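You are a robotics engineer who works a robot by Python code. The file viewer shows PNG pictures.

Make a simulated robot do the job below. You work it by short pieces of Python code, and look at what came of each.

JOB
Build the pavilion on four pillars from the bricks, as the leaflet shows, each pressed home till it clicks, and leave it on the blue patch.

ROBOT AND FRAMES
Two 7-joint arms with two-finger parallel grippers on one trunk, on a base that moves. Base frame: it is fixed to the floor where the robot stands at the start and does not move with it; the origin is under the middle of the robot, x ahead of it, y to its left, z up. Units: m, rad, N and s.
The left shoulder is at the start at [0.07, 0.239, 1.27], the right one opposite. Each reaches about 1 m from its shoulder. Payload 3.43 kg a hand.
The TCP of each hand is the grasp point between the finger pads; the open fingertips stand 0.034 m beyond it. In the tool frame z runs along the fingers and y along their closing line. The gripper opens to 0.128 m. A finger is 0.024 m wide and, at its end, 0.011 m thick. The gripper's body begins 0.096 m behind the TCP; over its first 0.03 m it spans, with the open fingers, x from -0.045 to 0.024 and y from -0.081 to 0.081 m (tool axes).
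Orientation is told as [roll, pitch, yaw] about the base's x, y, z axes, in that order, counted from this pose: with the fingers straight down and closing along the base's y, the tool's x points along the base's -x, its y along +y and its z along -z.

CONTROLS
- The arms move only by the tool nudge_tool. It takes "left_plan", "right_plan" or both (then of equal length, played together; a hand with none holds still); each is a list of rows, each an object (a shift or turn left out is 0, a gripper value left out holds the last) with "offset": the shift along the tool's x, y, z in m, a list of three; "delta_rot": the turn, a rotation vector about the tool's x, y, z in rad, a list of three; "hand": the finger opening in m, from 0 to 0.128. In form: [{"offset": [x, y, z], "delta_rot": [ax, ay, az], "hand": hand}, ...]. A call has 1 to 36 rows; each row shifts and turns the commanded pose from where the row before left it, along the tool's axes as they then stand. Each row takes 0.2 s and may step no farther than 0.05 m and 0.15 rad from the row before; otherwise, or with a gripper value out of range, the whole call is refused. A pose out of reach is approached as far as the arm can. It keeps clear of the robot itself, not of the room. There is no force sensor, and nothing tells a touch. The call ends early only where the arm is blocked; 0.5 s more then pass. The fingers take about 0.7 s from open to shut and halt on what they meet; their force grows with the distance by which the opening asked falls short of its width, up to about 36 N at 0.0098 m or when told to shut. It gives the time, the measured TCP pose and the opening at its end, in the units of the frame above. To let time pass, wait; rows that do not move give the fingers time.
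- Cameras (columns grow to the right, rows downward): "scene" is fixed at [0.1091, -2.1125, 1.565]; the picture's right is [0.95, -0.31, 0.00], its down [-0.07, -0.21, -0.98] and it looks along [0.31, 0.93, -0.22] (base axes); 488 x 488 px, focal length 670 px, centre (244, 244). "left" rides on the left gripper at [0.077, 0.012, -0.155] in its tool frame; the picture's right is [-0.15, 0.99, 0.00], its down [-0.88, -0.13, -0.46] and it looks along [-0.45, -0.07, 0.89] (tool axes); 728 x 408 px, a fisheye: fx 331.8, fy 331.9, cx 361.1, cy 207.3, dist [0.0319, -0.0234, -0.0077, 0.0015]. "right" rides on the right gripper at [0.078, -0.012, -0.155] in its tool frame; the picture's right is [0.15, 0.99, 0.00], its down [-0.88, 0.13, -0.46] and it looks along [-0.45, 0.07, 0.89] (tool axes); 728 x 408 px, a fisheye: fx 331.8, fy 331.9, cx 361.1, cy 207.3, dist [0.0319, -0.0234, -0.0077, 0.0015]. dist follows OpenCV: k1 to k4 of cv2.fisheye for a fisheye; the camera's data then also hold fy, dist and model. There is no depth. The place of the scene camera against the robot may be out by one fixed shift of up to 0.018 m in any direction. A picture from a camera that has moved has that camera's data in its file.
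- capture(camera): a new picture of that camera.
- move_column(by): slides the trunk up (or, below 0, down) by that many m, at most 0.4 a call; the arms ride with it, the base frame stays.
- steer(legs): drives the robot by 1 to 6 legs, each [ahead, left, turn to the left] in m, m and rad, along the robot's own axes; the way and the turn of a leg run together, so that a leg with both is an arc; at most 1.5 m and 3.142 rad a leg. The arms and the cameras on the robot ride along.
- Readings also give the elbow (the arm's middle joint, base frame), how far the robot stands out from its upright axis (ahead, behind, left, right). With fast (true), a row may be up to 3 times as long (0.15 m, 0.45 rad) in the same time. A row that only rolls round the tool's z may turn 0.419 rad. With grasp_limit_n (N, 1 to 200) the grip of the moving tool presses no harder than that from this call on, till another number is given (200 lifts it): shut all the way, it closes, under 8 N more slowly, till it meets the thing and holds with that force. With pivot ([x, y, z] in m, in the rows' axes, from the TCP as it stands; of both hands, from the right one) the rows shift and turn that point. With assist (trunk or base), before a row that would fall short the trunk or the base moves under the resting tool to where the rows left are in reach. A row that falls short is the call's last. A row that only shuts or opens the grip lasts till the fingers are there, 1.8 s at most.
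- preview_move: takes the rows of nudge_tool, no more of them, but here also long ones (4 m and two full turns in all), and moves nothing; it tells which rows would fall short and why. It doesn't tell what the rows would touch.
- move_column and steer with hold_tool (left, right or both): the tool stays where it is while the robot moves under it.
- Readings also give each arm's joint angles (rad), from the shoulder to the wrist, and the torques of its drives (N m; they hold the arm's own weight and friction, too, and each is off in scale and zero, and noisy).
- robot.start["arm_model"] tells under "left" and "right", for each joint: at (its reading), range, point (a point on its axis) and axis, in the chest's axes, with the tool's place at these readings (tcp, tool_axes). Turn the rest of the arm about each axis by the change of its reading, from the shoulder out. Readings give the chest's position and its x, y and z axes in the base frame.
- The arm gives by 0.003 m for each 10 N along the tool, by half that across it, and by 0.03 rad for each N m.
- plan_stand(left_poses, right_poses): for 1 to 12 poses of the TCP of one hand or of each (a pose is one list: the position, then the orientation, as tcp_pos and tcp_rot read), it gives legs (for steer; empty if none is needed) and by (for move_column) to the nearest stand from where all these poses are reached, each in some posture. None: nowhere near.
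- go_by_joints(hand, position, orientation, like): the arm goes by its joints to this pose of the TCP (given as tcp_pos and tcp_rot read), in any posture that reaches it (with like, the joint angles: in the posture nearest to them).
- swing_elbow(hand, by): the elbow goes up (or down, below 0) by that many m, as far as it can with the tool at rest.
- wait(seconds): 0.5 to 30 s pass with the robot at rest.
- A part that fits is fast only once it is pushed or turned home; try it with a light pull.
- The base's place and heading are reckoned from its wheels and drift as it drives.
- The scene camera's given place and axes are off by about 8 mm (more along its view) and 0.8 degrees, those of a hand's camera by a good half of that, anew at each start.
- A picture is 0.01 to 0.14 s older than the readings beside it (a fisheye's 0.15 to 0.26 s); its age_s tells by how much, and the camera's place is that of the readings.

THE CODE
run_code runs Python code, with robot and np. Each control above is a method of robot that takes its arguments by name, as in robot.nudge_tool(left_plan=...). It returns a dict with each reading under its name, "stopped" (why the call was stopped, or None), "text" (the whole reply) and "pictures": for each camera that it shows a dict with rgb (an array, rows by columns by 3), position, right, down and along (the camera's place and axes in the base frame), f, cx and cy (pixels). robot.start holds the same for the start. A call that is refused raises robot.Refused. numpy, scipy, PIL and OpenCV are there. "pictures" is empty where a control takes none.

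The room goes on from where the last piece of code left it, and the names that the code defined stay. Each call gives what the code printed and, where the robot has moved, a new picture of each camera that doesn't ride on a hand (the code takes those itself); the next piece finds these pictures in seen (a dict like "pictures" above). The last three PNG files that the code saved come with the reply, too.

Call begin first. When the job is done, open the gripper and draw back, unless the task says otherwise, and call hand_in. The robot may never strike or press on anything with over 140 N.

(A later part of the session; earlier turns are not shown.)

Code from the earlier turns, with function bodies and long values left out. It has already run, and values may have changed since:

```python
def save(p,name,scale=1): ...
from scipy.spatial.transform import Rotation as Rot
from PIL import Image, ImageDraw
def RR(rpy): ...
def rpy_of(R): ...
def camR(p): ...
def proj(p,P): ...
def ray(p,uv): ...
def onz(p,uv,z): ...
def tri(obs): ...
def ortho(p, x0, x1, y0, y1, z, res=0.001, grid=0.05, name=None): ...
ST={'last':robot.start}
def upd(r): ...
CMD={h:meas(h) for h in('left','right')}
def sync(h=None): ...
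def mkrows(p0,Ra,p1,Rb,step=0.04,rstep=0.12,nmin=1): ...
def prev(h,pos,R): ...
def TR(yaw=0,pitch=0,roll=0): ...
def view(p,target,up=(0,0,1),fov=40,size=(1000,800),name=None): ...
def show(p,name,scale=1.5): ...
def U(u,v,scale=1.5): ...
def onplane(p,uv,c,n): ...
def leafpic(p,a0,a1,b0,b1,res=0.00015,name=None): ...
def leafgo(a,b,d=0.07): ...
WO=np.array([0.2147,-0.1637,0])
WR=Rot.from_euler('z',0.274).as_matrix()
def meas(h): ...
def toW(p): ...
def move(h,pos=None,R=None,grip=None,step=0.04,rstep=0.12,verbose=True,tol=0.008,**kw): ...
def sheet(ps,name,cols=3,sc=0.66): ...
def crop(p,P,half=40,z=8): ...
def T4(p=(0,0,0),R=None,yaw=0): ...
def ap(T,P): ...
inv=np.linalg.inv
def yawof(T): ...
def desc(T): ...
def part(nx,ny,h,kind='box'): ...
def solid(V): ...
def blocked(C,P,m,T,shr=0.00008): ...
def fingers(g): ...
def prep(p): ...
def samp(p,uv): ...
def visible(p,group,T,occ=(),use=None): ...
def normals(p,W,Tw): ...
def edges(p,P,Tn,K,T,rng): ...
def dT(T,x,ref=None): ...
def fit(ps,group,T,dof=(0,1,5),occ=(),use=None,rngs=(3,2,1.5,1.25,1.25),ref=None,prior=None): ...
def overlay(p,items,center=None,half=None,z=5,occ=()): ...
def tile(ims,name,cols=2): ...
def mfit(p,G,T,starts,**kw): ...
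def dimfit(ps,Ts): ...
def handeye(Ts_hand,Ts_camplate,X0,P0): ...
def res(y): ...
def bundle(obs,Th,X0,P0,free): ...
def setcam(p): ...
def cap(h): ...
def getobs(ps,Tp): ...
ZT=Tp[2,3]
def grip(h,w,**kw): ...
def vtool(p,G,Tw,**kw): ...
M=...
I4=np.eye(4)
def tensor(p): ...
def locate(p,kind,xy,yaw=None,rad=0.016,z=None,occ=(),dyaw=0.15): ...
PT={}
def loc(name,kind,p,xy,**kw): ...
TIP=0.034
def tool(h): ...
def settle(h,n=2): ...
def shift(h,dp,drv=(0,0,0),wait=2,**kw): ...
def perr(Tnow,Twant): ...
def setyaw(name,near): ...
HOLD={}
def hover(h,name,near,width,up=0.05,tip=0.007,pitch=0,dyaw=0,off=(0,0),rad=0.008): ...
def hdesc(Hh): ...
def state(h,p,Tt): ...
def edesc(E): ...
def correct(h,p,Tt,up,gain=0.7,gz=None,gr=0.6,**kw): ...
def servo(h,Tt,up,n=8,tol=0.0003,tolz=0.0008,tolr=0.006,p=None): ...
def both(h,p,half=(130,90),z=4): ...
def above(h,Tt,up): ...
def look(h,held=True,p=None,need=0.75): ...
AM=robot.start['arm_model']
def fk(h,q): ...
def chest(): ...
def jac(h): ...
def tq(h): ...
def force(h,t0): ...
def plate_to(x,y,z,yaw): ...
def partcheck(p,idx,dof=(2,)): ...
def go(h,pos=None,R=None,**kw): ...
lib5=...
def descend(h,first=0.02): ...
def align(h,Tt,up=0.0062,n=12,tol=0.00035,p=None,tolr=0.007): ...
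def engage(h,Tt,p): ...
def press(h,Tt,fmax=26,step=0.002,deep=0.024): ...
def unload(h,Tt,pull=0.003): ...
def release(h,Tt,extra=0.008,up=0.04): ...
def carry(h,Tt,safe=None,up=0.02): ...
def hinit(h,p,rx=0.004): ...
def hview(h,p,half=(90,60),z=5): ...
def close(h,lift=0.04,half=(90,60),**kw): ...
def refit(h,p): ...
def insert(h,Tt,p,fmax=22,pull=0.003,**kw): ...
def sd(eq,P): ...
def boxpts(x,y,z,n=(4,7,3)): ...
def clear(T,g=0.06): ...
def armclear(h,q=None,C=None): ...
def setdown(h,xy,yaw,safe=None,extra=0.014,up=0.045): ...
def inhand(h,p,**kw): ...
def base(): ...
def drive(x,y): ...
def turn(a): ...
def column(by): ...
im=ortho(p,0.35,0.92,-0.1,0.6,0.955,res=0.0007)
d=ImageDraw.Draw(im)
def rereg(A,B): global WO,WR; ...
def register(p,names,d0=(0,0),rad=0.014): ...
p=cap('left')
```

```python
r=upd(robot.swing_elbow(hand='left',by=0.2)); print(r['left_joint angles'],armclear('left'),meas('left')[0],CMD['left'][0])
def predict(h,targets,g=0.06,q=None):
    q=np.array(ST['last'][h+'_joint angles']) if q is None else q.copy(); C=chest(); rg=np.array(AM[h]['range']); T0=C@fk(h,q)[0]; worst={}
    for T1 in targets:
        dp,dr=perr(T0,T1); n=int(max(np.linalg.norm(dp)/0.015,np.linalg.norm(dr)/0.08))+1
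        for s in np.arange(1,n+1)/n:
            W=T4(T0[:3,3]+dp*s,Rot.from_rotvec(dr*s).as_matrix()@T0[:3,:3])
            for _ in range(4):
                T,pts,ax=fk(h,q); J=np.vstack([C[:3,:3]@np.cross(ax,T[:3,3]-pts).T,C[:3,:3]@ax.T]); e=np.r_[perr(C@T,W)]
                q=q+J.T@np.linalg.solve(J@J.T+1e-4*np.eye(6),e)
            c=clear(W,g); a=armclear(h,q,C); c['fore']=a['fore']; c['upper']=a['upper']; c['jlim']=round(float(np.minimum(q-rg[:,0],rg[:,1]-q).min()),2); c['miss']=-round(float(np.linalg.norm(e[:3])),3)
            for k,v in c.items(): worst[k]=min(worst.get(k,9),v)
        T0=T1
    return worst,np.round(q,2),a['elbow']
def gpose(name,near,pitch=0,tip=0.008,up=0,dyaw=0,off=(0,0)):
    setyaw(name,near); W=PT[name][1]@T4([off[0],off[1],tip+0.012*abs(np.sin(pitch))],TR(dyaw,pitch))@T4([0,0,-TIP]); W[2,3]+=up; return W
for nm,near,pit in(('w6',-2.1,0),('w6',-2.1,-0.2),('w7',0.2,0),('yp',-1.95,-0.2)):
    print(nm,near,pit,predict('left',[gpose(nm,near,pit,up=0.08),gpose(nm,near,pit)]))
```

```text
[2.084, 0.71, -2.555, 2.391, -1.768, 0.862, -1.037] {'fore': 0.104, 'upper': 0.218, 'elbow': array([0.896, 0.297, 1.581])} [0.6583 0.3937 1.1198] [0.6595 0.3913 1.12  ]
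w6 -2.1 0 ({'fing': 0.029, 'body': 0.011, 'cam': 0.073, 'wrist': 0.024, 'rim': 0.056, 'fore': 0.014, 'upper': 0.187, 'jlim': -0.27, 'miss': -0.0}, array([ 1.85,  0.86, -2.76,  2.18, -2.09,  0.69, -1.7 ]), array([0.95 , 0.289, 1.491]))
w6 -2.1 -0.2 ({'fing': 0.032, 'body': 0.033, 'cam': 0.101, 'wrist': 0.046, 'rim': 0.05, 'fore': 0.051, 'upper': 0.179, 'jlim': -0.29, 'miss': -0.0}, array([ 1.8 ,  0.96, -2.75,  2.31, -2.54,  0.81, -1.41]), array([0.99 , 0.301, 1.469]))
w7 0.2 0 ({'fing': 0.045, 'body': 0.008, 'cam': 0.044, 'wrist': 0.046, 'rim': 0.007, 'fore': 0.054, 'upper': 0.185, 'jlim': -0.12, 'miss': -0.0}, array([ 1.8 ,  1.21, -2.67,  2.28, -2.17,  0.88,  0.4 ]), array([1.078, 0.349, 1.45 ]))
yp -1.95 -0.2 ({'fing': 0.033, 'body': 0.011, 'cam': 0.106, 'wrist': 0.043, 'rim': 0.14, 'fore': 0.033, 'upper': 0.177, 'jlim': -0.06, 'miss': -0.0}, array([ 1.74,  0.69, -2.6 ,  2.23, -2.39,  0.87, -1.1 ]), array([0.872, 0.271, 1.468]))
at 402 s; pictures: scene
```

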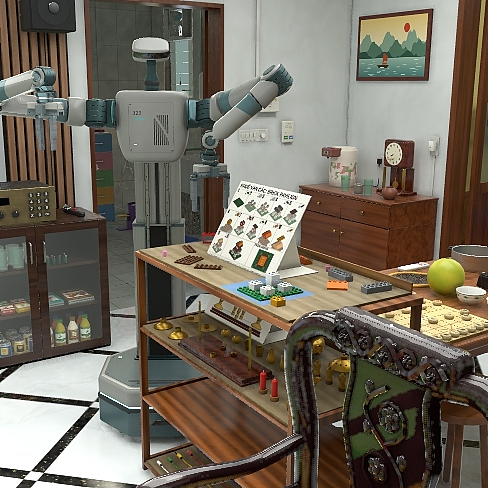

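```python
drive(0.66,1.08); r=upd(robot.swing_elbow(hand='left',by=-0.08))
go('left',[0.68,0.43,1.14],TR(-1.57))
p=cap('left'); register(p,['pb','yp','r1','w6','w7']); print(base(),armclear('left'),ST['last']['left_joint angles'])
for nm,near,pit in(('w6',-2.1,-0.2),('w7',0.2,0),('w7',-1.4,0),('w7',0.2,0.15),('yp',-1.95,-0.3)):
    print(nm,near,pit,predict('left',[gpose(nm,near,pit,up=0.08),gpose(nm,near,pit)]))
```

```text
base [ 0.6627  1.0792 -2.1165] None
  (corrected [-0.8  3.3  3.8] [ 0.     0.    -0.002] )
pb [ 0.3 -0.8] {'n': 380, 'good': 0.61, 'med': 0.44}
yp [ 0.7 -0.6] {'n': 383, 'good': 0.96, 'med': 0.19}
r1 [ 1.1 -0.8] {'n': 343, 'good': 0.79, 'med': 0.26}
w6 [ 0.8 -0.9] {'n': 279, 'good': 0.92, 'med': 0.15}
w7 [ 2.7 -8.6] {'n': 62, 'good': 0.66, 'med': 0.21}
reg xyz mm [  7.34 -13.17   0.  ] rpy deg [0.   0.   1.29] res mm [[-0.7, -1.8], [0.2, 1.0], [-1.2, 1.2], [0.1, 2.8], [1.6, -3.2]]
[ 0.6456  1.0805 -2.094 ] {'fore': 0.126, 'upper': 0.215, 'elbow': array([0.989, 0.515, 1.493])} [1.84, 0.995, -2.115, 1.946, -1.55, 1.222, -1.689]
w6 -2.1 -0.2 ({'fing': 0.032, 'body': 0.033, 'cam': 0.101, 'wrist': 0.046, 'rim': 0.05, 'fore': 0.069, 'upper': 0.218, 'jlim': 0.36, 'miss': -0.0}, array([ 1.57,  1.07, -2.21,  1.69, -1.83,  0.78, -2.42]), array([1.018, 0.526, 1.421]))
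w7 0.2 0 ({'fing': 0.052, 'body': 0.025, 'cam': 0.044, 'wrist': 0.055, 'rim': 0.007, 'fore': 0.057, 'upper': 0.217, 'jlim': 0.35, 'miss': -0.0}, array([ 1.58,  1.14, -2.22,  1.64, -1.62,  0.93, -0.35]), array([1.045, 0.542, 1.424]))
w7 -1.4 0 ({'fing': 0.069, 'body': 0.033, 'cam': 0.116, 'wrist': 0.054, 'rim': -0.009, 'fore': 0.057, 'upper': 0.22, 'jlim': 0.34, 'miss': -0.0}, array([ 1.58,  1.14, -2.22,  1.64, -1.62,  0.93, -1.92]), array([1.044, 0.541, 1.424]))
w7 0.2 0.15 ({'fing': 0.052, 'body': 0.026, 'cam': 0.049, 'wrist': 0.062, 'rim': 0.006, 'fore': 0.067, 'upper': 0.218, 'jlim': 0.35, 'miss': -0.0}, array([ 1.57,  1.23, -2.21,  1.66, -1.55,  0.8 , -0.47]), array([1.074, 0.562, 1.422]))
yp -1.95 -0.3 ({'fing': 0.033, 'body': 0.024, 'cam': 0.121, 'wrist': 0.062, 'rim': 0.134, 'fore': 0.093, 'upper': 0.173, 'jlim': 0.38, 'miss': -0.0}, array([ 1.54,  0.9 , -2.18,  1.72, -2.05,  0.81, -1.9 ]), array([0.948, 0.497, 1.414]))
at 410 s; pictures: scene
```

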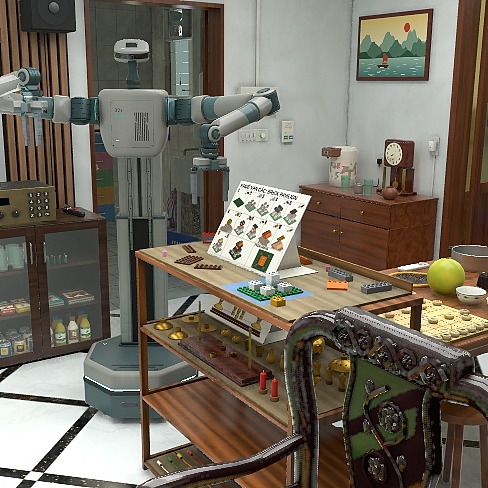

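```python
p=cap('left'); register(p,['pb','yp','r1','w6']); print(base())
def safe(h,W,g=0.06,lim=0.015,**kw):
    Ws=W if isinstance(W,list) else [W]; w,q,e=predict(h,Ws,g)
    bad={k:v for k,v in w.items() if (k=='rim' and v<0.003) or (k=='jlim' and v<0.03) or (k=='miss' and v<-0.002) or (k not in('rim','jlim','miss') and v<lim)}
    if bad: raise RuntimeError('unsafe %s'%w)
    for T in Ws: go(h,T[:3,3],T[:3,:3],**kw)
    a=armclear(h); print('  at',np.round(CMD[h][0],3),'pred',w,'now',a)
def dropW(h,xy,yaw,up=0): return T4([xy[0],xy[1],ZT+up],yaw=yaw)@inv(HOLD[h]['H'])
safe('left',gpose('w6',-2.1,-0.2,tip=0.005,up=0.06),grip=0.052)
p,im0=hover('left','w6',-2.1,0.052,tip=0.005,pitch=-0.2); print(armclear('left'))
p=descend('left'); print(armclear('left')); p,im=close('left',lift=0.06); tile([im0,im],'a.png',2)
print(predict('left',[dropW('left',(0.43,0.425),-np.pi/2,0.06),dropW('left',(0.43,0.425),-np.pi/2)]))
```

```text
pb [-0.7 -1.7] {'n': 380, 'good': 0.61, 'med': 0.43}
yp [0.2 1. ] {'n': 383, 'good': 0.95, 'med': 0.18}
r1 [-1.2  1.2] {'n': 344, 'good': 0.77, 'med': 0.25}
w6 [0.1 2.8] {'n': 279, 'good': 0.91, 'med': 0.16}
reg xyz mm [-7.27 13.16  0.  ] rpy deg [ 0.    0.   -1.21] res mm [[-0.4, -0.2], [-0.0, 0.2], [0.3, 0.0], [0.1, -0.0]]
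[ 0.661   1.0798 -2.1151]
  at [0.758 0.352 1.045] pred {'fing': 0.032, 'body': 0.033, 'cam': 0.101, 'wrist': 0.048, 'rim': 0.063, 'fore': 0.069, 'upper': 0.215, 'jlim': 0.37, 'miss': -0.0} now {'fore': 0.073, 'upper': 0.251, 'elbow': array([1.05 , 0.533, 1.439])}
w6 xyz mm [754.9  348.47 943.85] rpy deg [   0.     0.  -122.1] {'n': 231, 'good': 0.98, 'med': 0.22}
{'fore': 0.073, 'upper': 0.249, 'elbow': array([1.047, 0.531, 1.434])}
  down err mm [-0.5 -0.5 -0.2] [ 0.2 -0.   0.3] {'n': 226, 'good': 0.92, 'med': 0.22}
{'fore': 0.076, 'upper': 0.239, 'elbow': array([1.034, 0.525, 1.411])}
  shut 0.0305 xyz mm [ 0.17  0.18 42.3 ] rot deg [ 0.12 11.08 -0.06] {'n': 144, 'good': 0.85, 'med': 0.26} z over mat -0.5
  lifted 0.0305 xyz mm [ 0.01  0.14 42.54] rot deg [ 0.12 11.48  0.02] {'n': 142, 'good': 0.85, 'med': 0.27}
({'fing': 0.04, 'body': 0.029, 'cam': 0.112, 'wrist': 0.052, 'rim': 0.067, 'fore': 0.08, 'upper': 0.138, 'jlim': 0.46, 'miss': -0.0}, array([ 1.43,  0.38, -1.98,  1.44, -1.88,  1.12, -1.39]), array([0.731, 0.488, 1.372]))
at 420 s; pictures: scene, a.png
```

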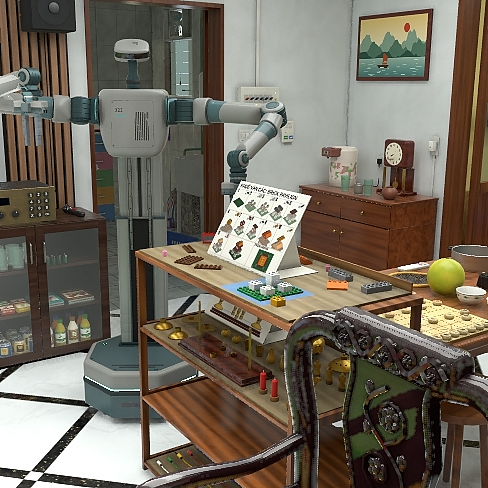

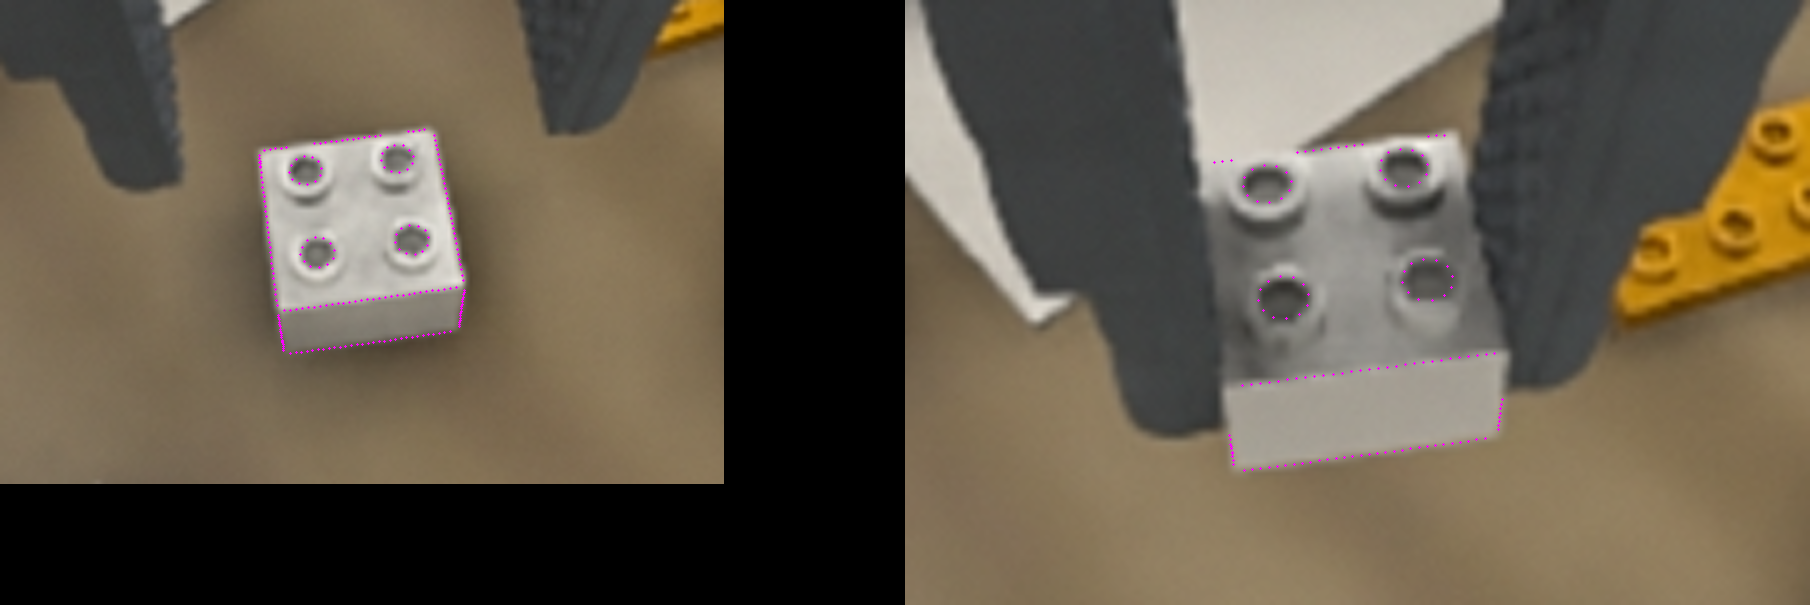

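```python
safe('left',dropW('left',(0.43,0.425),-np.pi/2,0.06)); p=setdown('left',(0.43,0.425),-np.pi/2,up=0.07)
safe('left',[T4([0.70,0.44,1.08],TR(-0.6)),gpose('w7',0.2,0,up=0.05,off=(-0.003,0))],grip=0.05)
p,im0=hover('left','w7',0.2,0.05,tip=0.008,off=(-0.003,0)); print(armclear('left'),clear(p['Ttool'])); show(p,'l.png'); tile([im0],'a.png',1)
```

```text
at [0.43  0.433 1.046] pred {'fing': 0.04, 'body': 0.029, 'cam': 0.112, 'wrist': 0.052, 'rim': 0.067, 'fore': 0.08, 'upper': 0.138, 'jlim': 0.46, 'miss': -0.0} now {'fore': 0.141, 'upper': 0.136, 'elbow': array([0.745, 0.479, 1.409])}
  set xyz mm [429.17 428.22 943.3 ] rpy deg [ -0.15   0.33 -90.36] [ 0.6 -0.1  2.4]
  lies xyz mm [430.66 428.28 943.85] rpy deg [  0.     0.   -90.67] {'n': 231, 'good': 0.96, 'med': 0.22}
  at [0.827 0.375 1.036] pred {'fing': 0.052, 'body': 0.03, 'cam': 0.044, 'wrist': 0.054, 'rim': 0.028, 'fore': 0.058, 'upper': 0.139, 'jlim': 0.57, 'miss': -0.0} now {'fore': 0.062, 'upper': 0.27, 'elbow': array([1.081, 0.554, 1.415])}
w7 xyz mm [829.6  377.12 943.85] rpy deg [ 0.    0.   10.54] {'n': 235, 'good': 0.98, 'med': 0.19}
{'fore': 0.062, 'upper': 0.27, 'elbow': array([1.081, 0.554, 1.415])} {'fing': 0.063, 'body': 0.061, 'cam': 0.044, 'wrist': 0.059, 'rim': 0.029}
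at 438 s; pictures: scene, l.png, a.png
```

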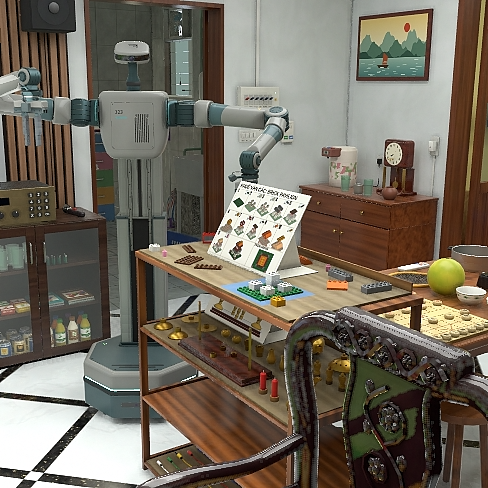

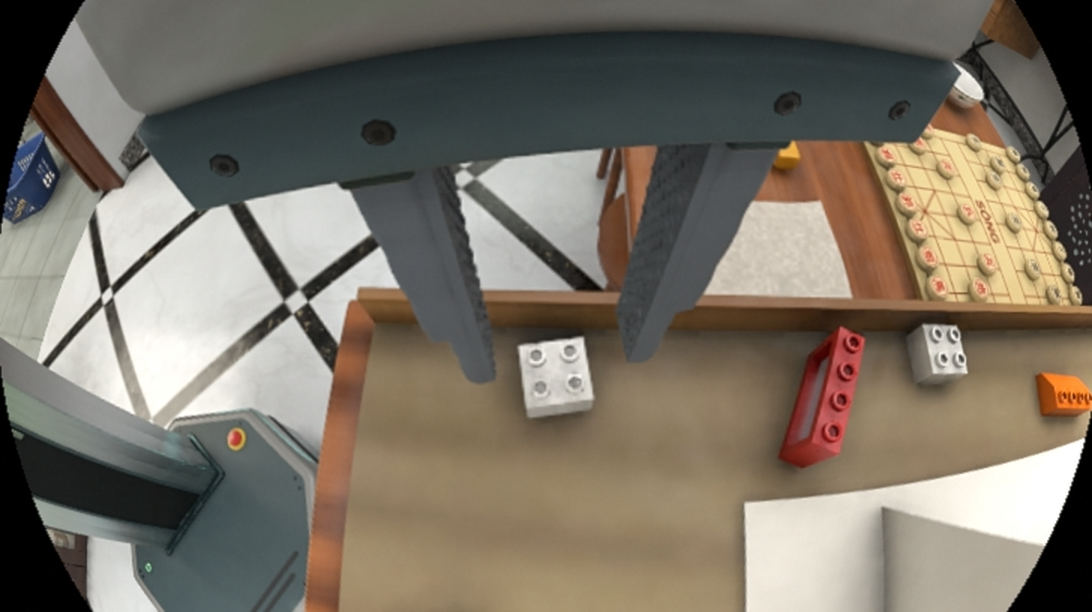

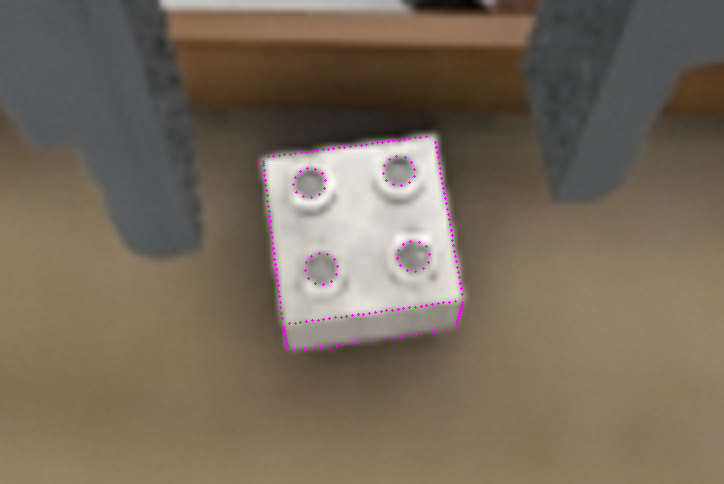

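```python
print('rim base',[onz(p,U(*a),ZT) for a in((400,325),(560,328),(800,331),(1000,331))])
ims=[loc('r2','win',p,(0.815,0.24),yaw=np.radians(-24),dyaw=0.25),loc('w8','b22',p,(0.84,0.137))]
p=descend('left'); p,im=close('left',lift=0.06)
safe('left',[T4([0.76,0.43,1.05],TR(0.1)),dropW('left',(0.49,0.425),0,0.06)]); p=setdown('left',(0.49,0.425),0,up=0.07)
tile(ims+[im],'a.png',3); show(p,'l.png')
```

```text
rim base [array([0.8583, 0.4636, 0.9439]), array([0.8609, 0.3756, 0.9439]), array([0.8637, 0.2373, 0.9439]), array([0.8664, 0.0545, 0.9439])]
r2 xyz mm [817.37 241.13 943.85] rpy deg [  0.     0.   -24.71] {'n': 378, 'good': 0.86, 'med': 0.26}
w8 xyz mm [845.28 142.93 943.85] rpy deg [ 0.    0.   89.15] {'n': 260, 'good': 0.86, 'med': 0.15}
  down err mm [ 0.9 -0.2 -0.1] [0.2 0.3 0.1] {'n': 246, 'good': 0.95, 'med': 0.22}
  shut 0.0307 xyz mm [-4.06  0.22 42.98] rot deg [ 0.1  -0.17 -0.07] {'n': 135, 'good': 0.82, 'med': 0.26} z over mat -1.3
  lifted 0.0307 xyz mm [-4.26  0.15 43.42] rot deg [ 0.1  -0.01 -0.07] {'n': 135, 'good': 0.85, 'med': 0.26}
  at [0.486 0.425 1.047] pred {'fing': 0.059, 'body': 0.036, 'cam': 0.058, 'wrist': 0.059, 'rim': 0.041, 'fore': 0.065, 'upper': 0.129, 'jlim': 0.59, 'miss': -0.0} now {'fore': 0.118, 'upper': 0.13, 'elbow': array([0.802, 0.473, 1.399])}
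  set xyz mm [490.42 427.23 941.48] rpy deg [-0.05 -0.22 -0.18] [ 0.2 -0.1  0.5]
  lies xyz mm [489.74 427.86 943.85] rpy deg [ 0.    0.   -0.01] {'n': 239, 'good': 0.92, 'med': 0.17}
at 457 s; pictures: scene, l.png
```

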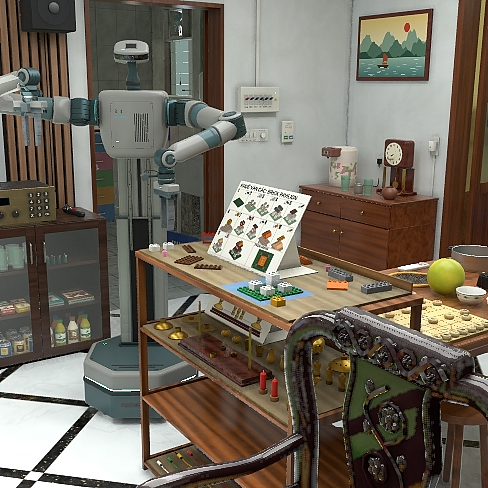

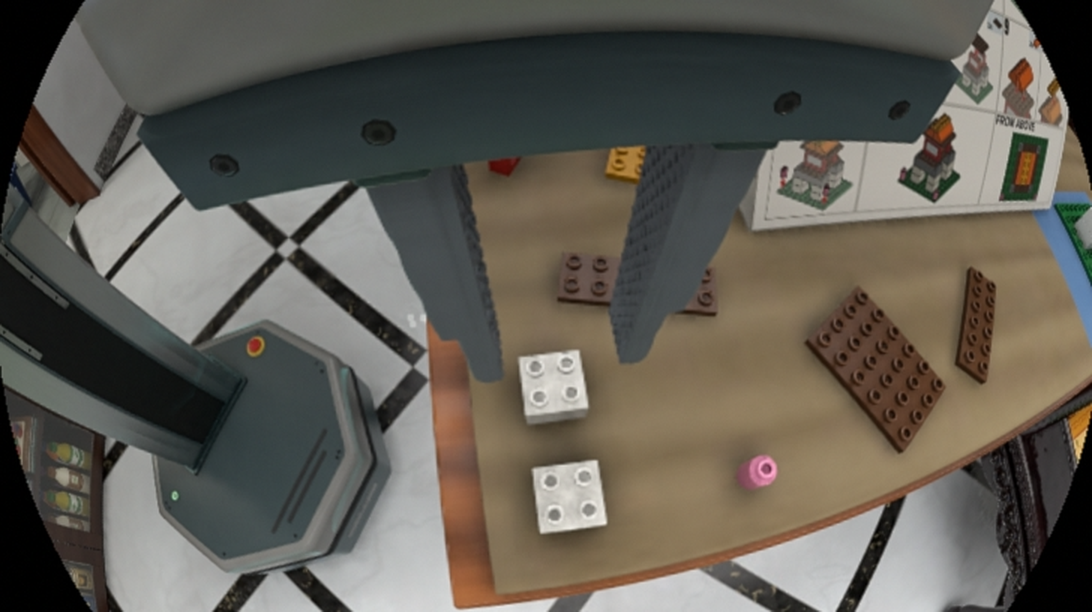

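```python
def refit(h,p):
    H=HOLD[h]; k,T=PT[H['name']]; dof=(0,1) if k=='round' else (0,1,5)
    N,i=fit(p,[(M[k],I4)],T,dof=dof)
    if i['good']<0.75:
        N2,i2=locate(p,k,T[:2,3],yaw=yawof(T),rad=0.004,z=T[2,3],dyaw=0)
        if i2['good']>i['good']: N,i=N2,i2
    if k[0]=='p':
        N2,i2=fit(p,[(M[k],I4)],N,dof=(0,1,2,5),rngs=(2,1.5,1.25,1.25))
        if abs(N2[2,3]-ZT)<0.004: N,i=N2,i2; i['dz']=round((N[2,3]-ZT)*1000,1)
    PT[H['name']]=(k,N); return N,i
safe('left',[T4([0.62,0.43,1.07],TR(-1.0,-0.1)),gpose('yp',-1.95,-0.24,tip=0.001,up=0.06,off=(-0.003,0))],grip=0.082)
p,im0=hover('left','yp',-1.95,0.082,tip=0.001,pitch=-0.24,off=(-0.003,0)); print(armclear('left'),clear(gpose('yp',-1.95,-0.24,tip=0.001,off=(-0.003,0)),0.082))
p=descend('left'); print(armclear('left')); p,im=close('left',lift=0.01); tile([im0,im],'a.png',2)
```

```text
at [0.663 0.352 1.041] pred {'fing': 0.036, 'body': 0.019, 'cam': 0.115, 'wrist': 0.054, 'rim': 0.139, 'fore': 0.081, 'upper': 0.131, 'jlim': 0.5, 'miss': -0.0} now {'fore': 0.085, 'upper': 0.192, 'elbow': array([0.972, 0.495, 1.428])}
yp xyz mm [658.48 343.91 943.85] rpy deg [   0.      0.   -111.41] {'n': 332, 'good': 0.86, 'med': 0.22}
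{'fore': 0.084, 'upper': 0.189, 'elbow': array([0.97 , 0.494, 1.424])} {'fing': 0.034, 'body': 0.021, 'cam': 0.117, 'wrist': 0.056, 'rim': 0.127}
  down err mm [ 0.3 -0.2 -0.7] [ 0.1 -0.1 -0.2] {'n': 319, 'good': 0.86, 'med': 0.26, 'dz': np.float64(-1.4)}
{'fore': 0.087, 'upper': 0.179, 'elbow': array([0.956, 0.491, 1.399])}
  shut 0.063 xyz mm [-2.36  0.12 39.01] rot deg [ 0.09 13.5  -0.16] {'n': 252, 'good': 0.83, 'med': 0.28} z over mat -0.7
  lifted 0.063 xyz mm [-2.39  0.12 39.12] rot deg [ 0.09 13.48 -0.13] {'n': 253, 'good': 0.94, 'med': 0.23}
at 470 s; pictures: scene, a.png
```

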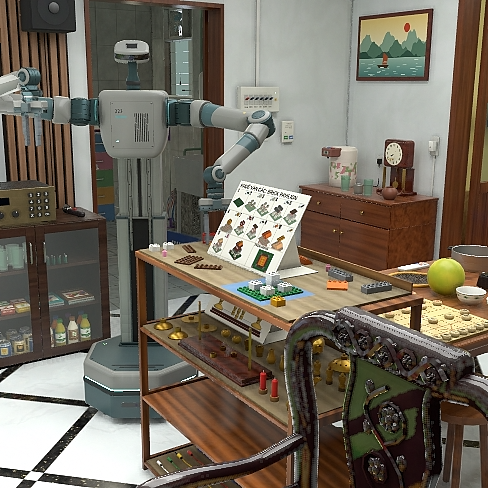

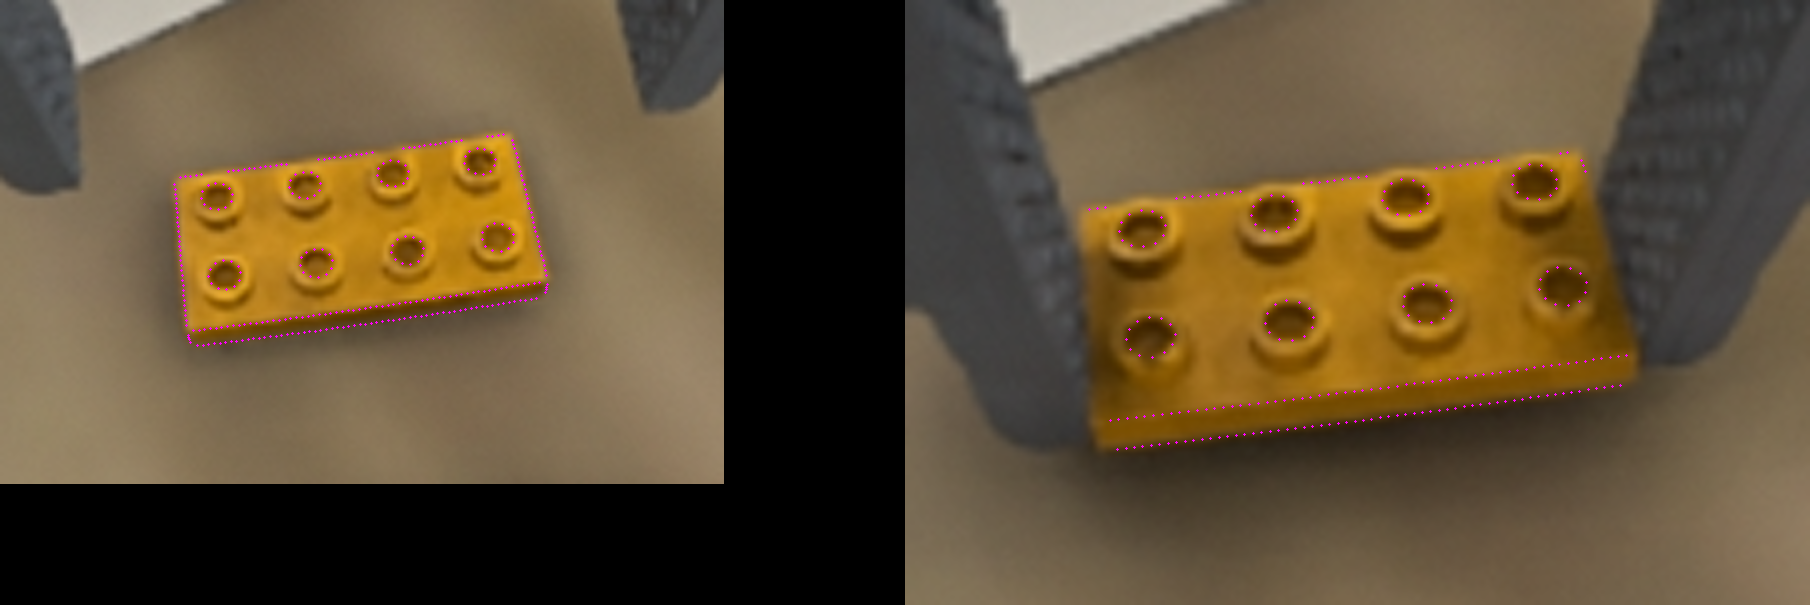

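```python
def zreg(dz):
    WO[2]-=dz
    for h in CMD: CMD[h]=(CMD[h][0]+[0,0,dz],CMD[h][1])
zreg(0.0012)
shift('left',[0,0,0.055])
safe('left',[T4([0.63,0.41,1.055],TR(-1.0,-0.24)),dropW('left',(0.612,0.395),0,0.06)],g=0.064); p=setdown('left',(0.612,0.395),0,up=0.08); show(p,'l.png')
safe('left',T4([0.78,0.50,1.12],TR(0,0.3)),grip=0.05)
drive(0.68,0.90)
print(CMD['left'][0],armclear('left'),clear(tool('left')))
```

```text
at [0.601 0.395 1.041] pred {'fing': 0.046, 'body': 0.034, 'cam': 0.128, 'wrist': 0.066, 'rim': 0.139, 'fore': 0.088, 'upper': 0.129, 'jlim': 0.49, 'miss': -0.0} now {'fore': 0.092, 'upper': 0.13, 'elbow': array([0.854, 0.473, 1.398])}
  (corrected [-1.6  0.5 -2.6] [-0.002  0.003  0.005] )
  set xyz mm [610.92 397.12 944.22] rpy deg [ 0.14 -0.27  0.36] [-0.4 -0.2  3.5]
  lies xyz mm [610.   397.26 943.85] rpy deg [0.   0.   0.01] {'n': 340, 'good': 0.88, 'med': 0.25}
  at [0.78 0.5  1.12] pred {'fing': 0.074, 'body': 0.048, 'cam': 0.108, 'wrist': 0.091, 'rim': 0.103, 'fore': 0.095, 'upper': 0.137, 'jlim': 0.31, 'miss': -0.0} now {'fore': 0.183, 'upper': 0.335, 'elbow': array([1.157, 0.624, 1.425])}
base [ 0.6791  0.9048 -2.1171] None
[0.7996 0.324  1.1183] {'fore': 0.111, 'upper': 0.246, 'elbow': array([1.178, 0.448, 1.426])} {'fing': 0.03, 'body': 0.066, 'cam': 0.056, 'wrist': 0.081, 'rim': 0.108}
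at 491 s; pictures: scene, l.png
```

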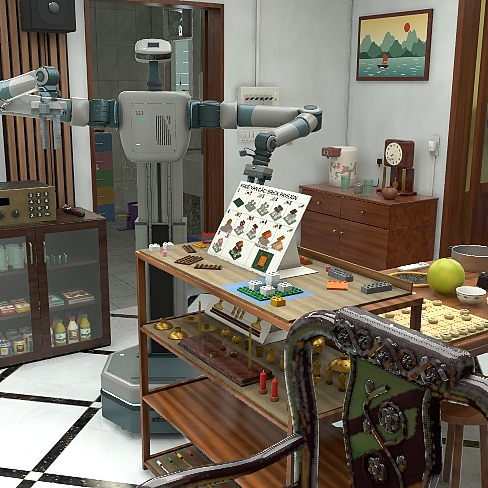

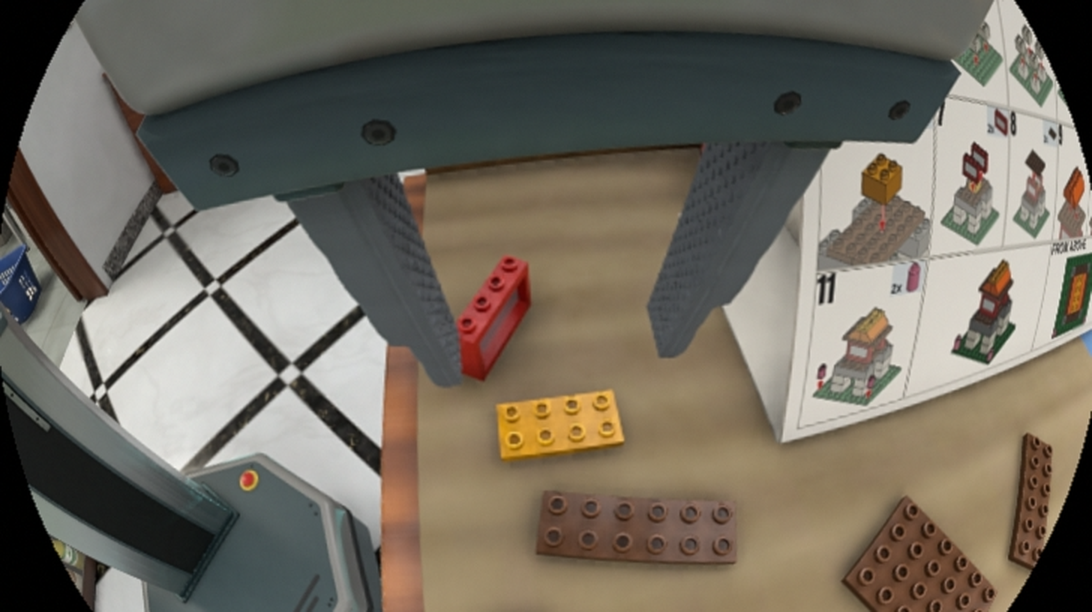

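```python
go('left',[0.83,0.33,1.10],TR(0,0.3)); p=cap('left'); show(p,'l.png')
for n in('r2','w8','r1','s2'):
    k,T=PT[n]; N,i=locate(p,k,T[:2,3],yaw=yawof(T),rad=0.012,dyaw=0.05); print(n,np.round((N[:2,3]-T[:2,3])*1000,1),i)
for nm,near,pit,tip in(('r2',-0.4,0.3,0.018),('r2',-0.4,0.4,0.018),('w8',0,0.2,0.005),('w8',0,0.3,0.005),('s2',0,0.4,0.002),('s2',0,0.5,0.002)):
    print(nm,near,pit,predict('left',[gpose(nm,near,pit,up=0.06,tip=tip),gpose(nm,near,pit,tip=tip)],g=0.08 if nm=='s2' else 0.05))
```

```text
(corrected [3.  1.5 1.1] [0.002 0.004 0.001] )
r2 [-0.3 -1.9] {'n': 242, 'good': 0.75, 'med': 0.19}
w8 [-0.2 -2.7] {'n': 267, 'good': 0.82, 'med': 0.24}
r1 [-0.7  1.1] {'n': 169, 'good': 0.92, 'med': 0.2}
s2 [ 2.7 -4.4] {'n': 418, 'good': 0.64, 'med': 0.39}
r2 -0.4 0.3 ({'fing': 0.029, 'body': 0.043, 'cam': 0.021, 'wrist': 0.076, 'rim': 0.015, 'fore': 0.114, 'upper': 0.214, 'jlim': 0.35, 'miss': -0.0}, array([ 1.33,  1.29, -1.87,  1.7 , -1.4 ,  0.92, -1.17]), array([1.119, 0.392, 1.391]))
r2 -0.4 0.4 ({'fing': 0.029, 'body': 0.055, 'cam': 0.039, 'wrist': 0.093, 'rim': 0.014, 'fore': 0.136, 'upper': 0.216, 'jlim': 0.35, 'miss': -0.0}, array([ 1.31,  1.3 , -1.86,  1.64, -1.24,  0.89, -1.34]), array([1.124, 0.396, 1.39 ]))
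w8 0 0.2 ({'fing': 0.062, 'body': 0.089, 'cam': 0.034, 'wrist': 0.098, 'rim': 0.003, 'fore': 0.121, 'upper': 0.203, 'jlim': 0.34, 'miss': -0.0}, array([ 1.32,  1.19, -1.85,  1.44, -1.42,  0.92, -0.88]), array([1.087, 0.369, 1.381]))
w8 0 0.3 ({'fing': 0.062, 'body': 0.099, 'cam': 0.05, 'wrist': 0.115, 'rim': 0.002, 'fore': 0.143, 'upper': 0.206, 'jlim': 0.34, 'miss': -0.0}, array([ 1.3 ,  1.22, -1.84,  1.41, -1.29,  0.86, -1.01]), array([1.098, 0.377, 1.38 ]))
s2 0 0.4 ({'fing': 0.022, 'body': 0.067, 'cam': 0.031, 'wrist': 0.094, 'rim': 0.021, 'fore': 0.081, 'upper': 0.076, 'jlim': 0.0, 'miss': -0.04}, array([ 1.2 ,  0.71, -1.63,  0.26, -0.91,  1.28, -1.76]), array([0.901, 0.315, 1.309]))
s2 0 0.5 ({'fing': 0.023, 'body': 0.08, 'cam': 0.049, 'wrist': 0.112, 'rim': 0.019, 'fore': 0.058, 'upper': 0.053, 'jlim': -0.18, 'miss': -0.024}, array([ 1.2 ,  1.08, -1.67,  1.03, -0.85,  0.99, -1.51]), array([1.047, 0.351, 1.349]))
at 495 s; pictures: scene, l.png
```

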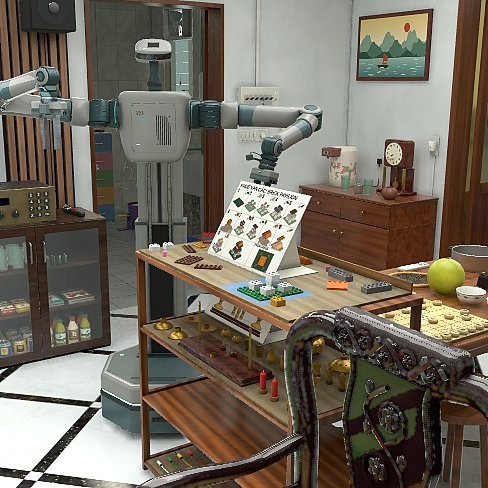

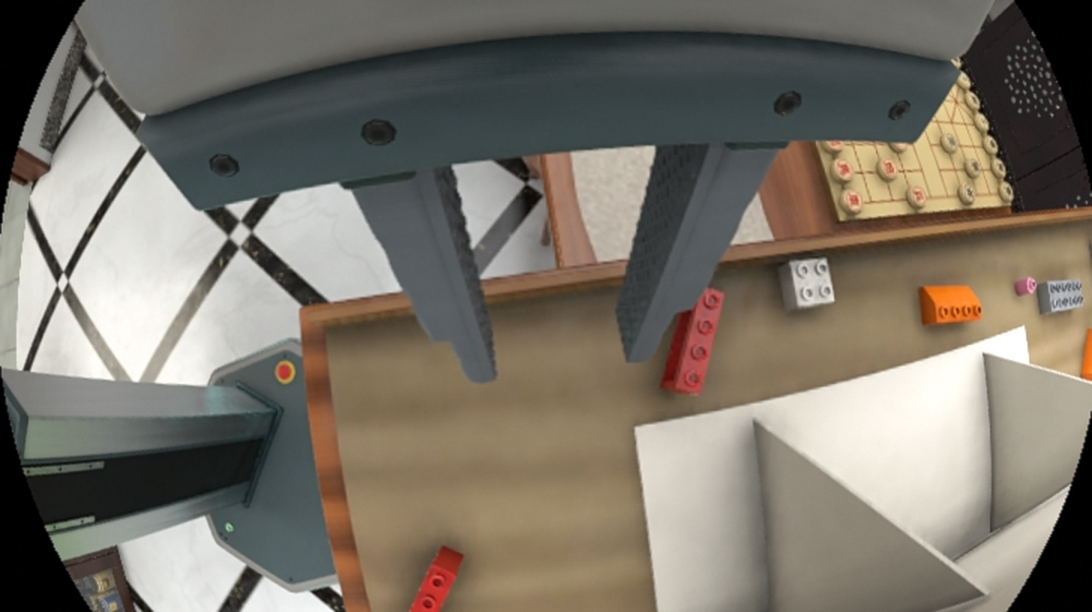

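```python
safe('left',gpose('r2',-0.4,0.4,up=0.05,tip=0.016),g=0.04,grip=0.04)
p,im0=hover('left','r2',-0.4,0.04,tip=0.016,pitch=0.4,up=0.045); print(armclear('left'),clear(p['Ttool'],0.04))
p=descend('left',first=0.025); print(armclear('left'),clear(p['Ttool'],0.04)); p,im=close('left',lift=0.05); tile([im0,im],'a.png',2)
```

```text
at [0.829 0.236 1.046] pred {'fing': 0.037, 'body': 0.06, 'cam': 0.044, 'wrist': 0.098, 'rim': 0.036, 'fore': 0.141, 'upper': 0.224, 'jlim': 0.35, 'miss': -0.0} now {'fore': 0.144, 'upper': 0.226, 'elbow': array([1.142, 0.409, 1.406])}
  (corrected [-3.4 -0.3 -1.1] [ 0.    -0.002 -0.004] )
r2 xyz mm [817.43 241.02 943.85] rpy deg [  0.     0.   -24.47] {'n': 334, 'good': 0.59, 'med': 0.31}
{'fore': 0.141, 'upper': 0.224, 'elbow': array([1.139, 0.407, 1.403])} {'fing': 0.033, 'body': 0.057, 'cam': 0.042, 'wrist': 0.095, 'rim': 0.031}
Traceback (most recent call last):
  File "code62", line 4, in <module>
    p=descend('left',first=0.025); print(armclear('left'),clear(p['Ttool'],0.04)); p,im=close('left',lift=0.05); tile([im0,im],'a.png',2)
RuntimeError: bad part fit {'n': 334, 'good': 0.49, 'med': 0.35}
at 502 s; pictures: scene
```

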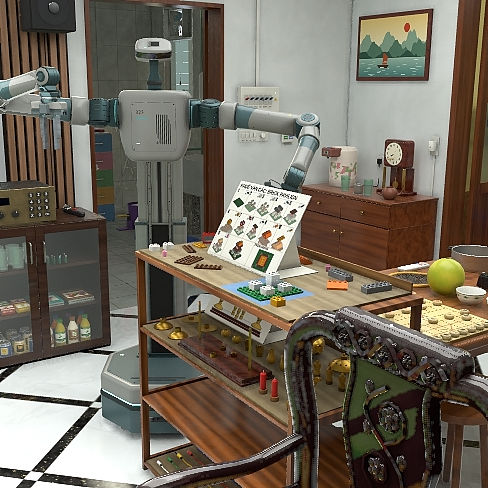

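```python
p=cap('left'); N,i=refit('left',p); print(desc(N),i)
N2,i2=fit(p,[(M['win'],I4)],N,dof=(0,1,2,5)); print(desc(N2),i2)
tile([im0,overlay(p,[([(M['win'],I4)],N,(0,255,255))],z=5,half=(70,80))],'a.png',2)
```

```text
xyz mm [818.92 240.82 943.85] rpy deg [  0.     0.   -24.43] {'n': 334, 'good': 0.5, 'med': 0.36}
xyz mm [818.82 240.77 942.81] rpy deg [  0.     0.   -24.37] {'n': 334, 'good': 0.52, 'med': 0.34}
at 502 s; pictures: a.png
```

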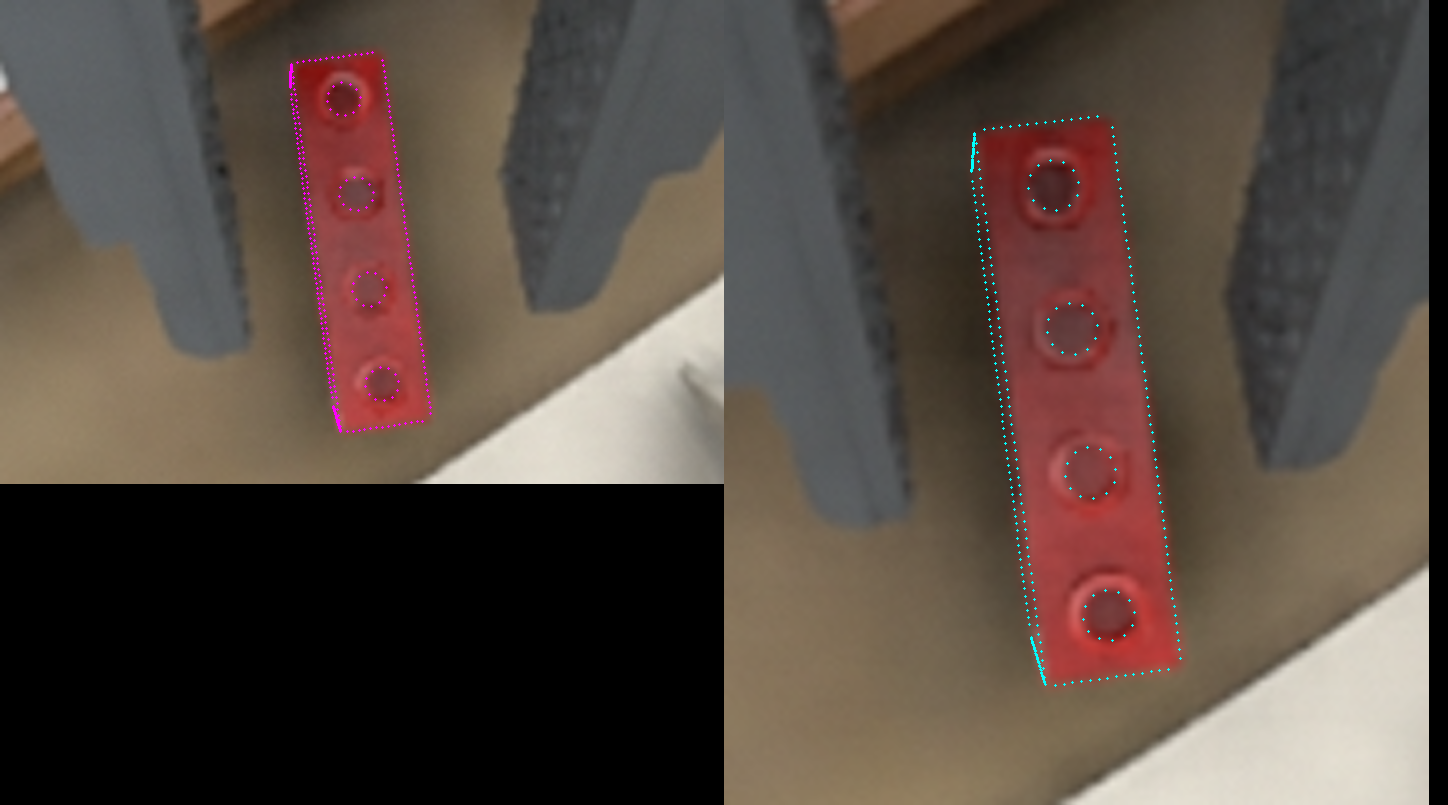

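```python
exec(lib5.split('def align')[0].replace("i['good']<0.5","i['good']<(0.33 if H['kind']=='win' else 0.5)"))
p=descend('left',first=0.022); print(armclear('left'),clear(p['Ttool'],0.04)); p,im=close('left',lift=0.055,half=(70,80)); tile([im],'a.png',1)
```

```text
down err mm [-0.6  0.4 -0.6] [0.1 0.2 0.2] {'n': 334, 'good': 0.52, 'med': 0.34}
{'fore': 0.139, 'upper': 0.219, 'elbow': array([1.128, 0.399, 1.391])} {'fing': 0.033, 'body': 0.056, 'cam': 0.04, 'wrist': 0.094, 'rim': 0.013}
  shut 0.0144 xyz mm [-7.53  0.18 52.4 ] rot deg [  0.03 -22.99  -0.08] {'n': 168, 'good': 0.49, 'med': 0.38} z over mat 1.2
  lifted 0.0144 xyz mm [-7.72  0.18 52.83] rot deg [  0.08 -23.03   0.02] {'n': 168, 'good': 0.54, 'med': 0.33}
at 508 s; pictures: scene, a.png
```

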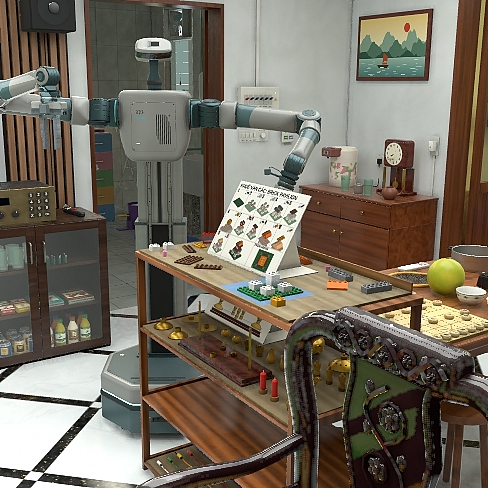

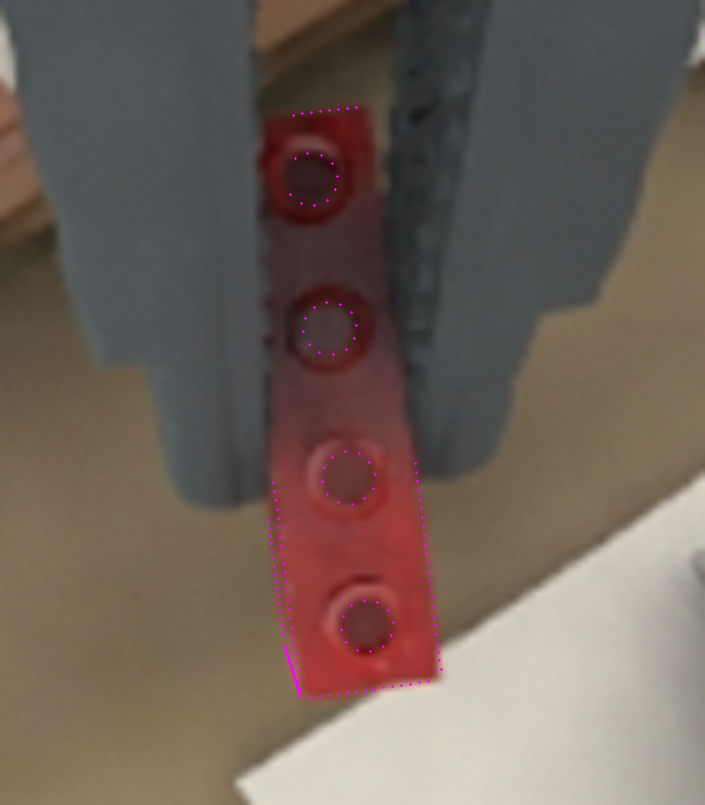

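```python
safe('left',T4([0.83,0.32,1.06],TR(-0.3,0.4)),g=0.016)
drive(0.66,1.05)
Ws=[T4([0.70,0.45,1.07],TR(0.6,0.4)),T4([0.52,0.42,1.07],TR(1.57,0.4)),dropW('left',(0.476,0.338),np.pi/2,0.05)]
print(predict('left',Ws+[dropW('left',(0.476,0.338),np.pi/2)],0.03))
safe('left',Ws,g=0.016); p=cap('left'); show(p,'l.png')
for n in('k2','pb','w7','pr','w6'):
    k,T=PT[n]; N,i=locate(p,k,T[:2,3],yaw=yawof(T),rad=0.008,dyaw=0); print(n,np.round((N[:2,3]-T[:2,3])*1000,1),i)
```

```text
(corrected [ 2.7 -0.3 -1.4] [ 0.004 -0.003  0.003] )
  at [0.83 0.32 1.06] pred {'fing': 0.046, 'body': 0.067, 'cam': 0.049, 'wrist': 0.104, 'rim': 0.045, 'fore': 0.147, 'upper': 0.232, 'jlim': 0.48, 'miss': -0.0} now {'fore': 0.152, 'upper': 0.249, 'elbow': array([1.184, 0.454, 1.418])}
base [ 0.6573  1.0489 -2.1111] None
({'fing': 0.067, 'body': 0.084, 'cam': 0.104, 'wrist': 0.128, 'rim': 0.051, 'fore': 0.112, 'upper': 0.107, 'jlim': 0.26, 'miss': -0.0}, array([ 1.19,  0.53, -1.59,  1.56, -2.32,  1.39,  1.69]), array([0.804, 0.46 , 1.295]))
  at [0.476 0.352 1.045] pred {'fing': 0.089, 'body': 0.091, 'cam': 0.104, 'wrist': 0.128, 'rim': 0.052, 'fore': 0.112, 'upper': 0.107, 'jlim': 0.26, 'miss': -0.0} now {'fore': 0.114, 'upper': 0.109, 'elbow': array([0.813, 0.452, 1.319])}
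k2 [ 0.9 -1.7] {'n': 70, 'good': 0.76, 'med': 0.15}
pb [ 1.5 -1. ] {'n': 188, 'good': 0.65, 'med': 0.26}
w7 [ 0.8 -3.5] {'n': 37, 'good': 0.97, 'med': 0.17}
pr [ 3.2 -3. ] {'n': 648, 'good': 0.82, 'med': 0.15}
Traceback (most recent call last):
  File "code65", line 8, in <module>
    k,T=PT[n]; N,i=locate(p,k,T[:2,3],yaw=yawof(T),rad=0.008,dyaw=0); print(n,np.round((N[:2,3]-T[:2,3])*1000,1),i)
               ^^^
TypeError: cannot unpack non-iterable NoneType object
at 521 s; pictures: scene, l.png
```

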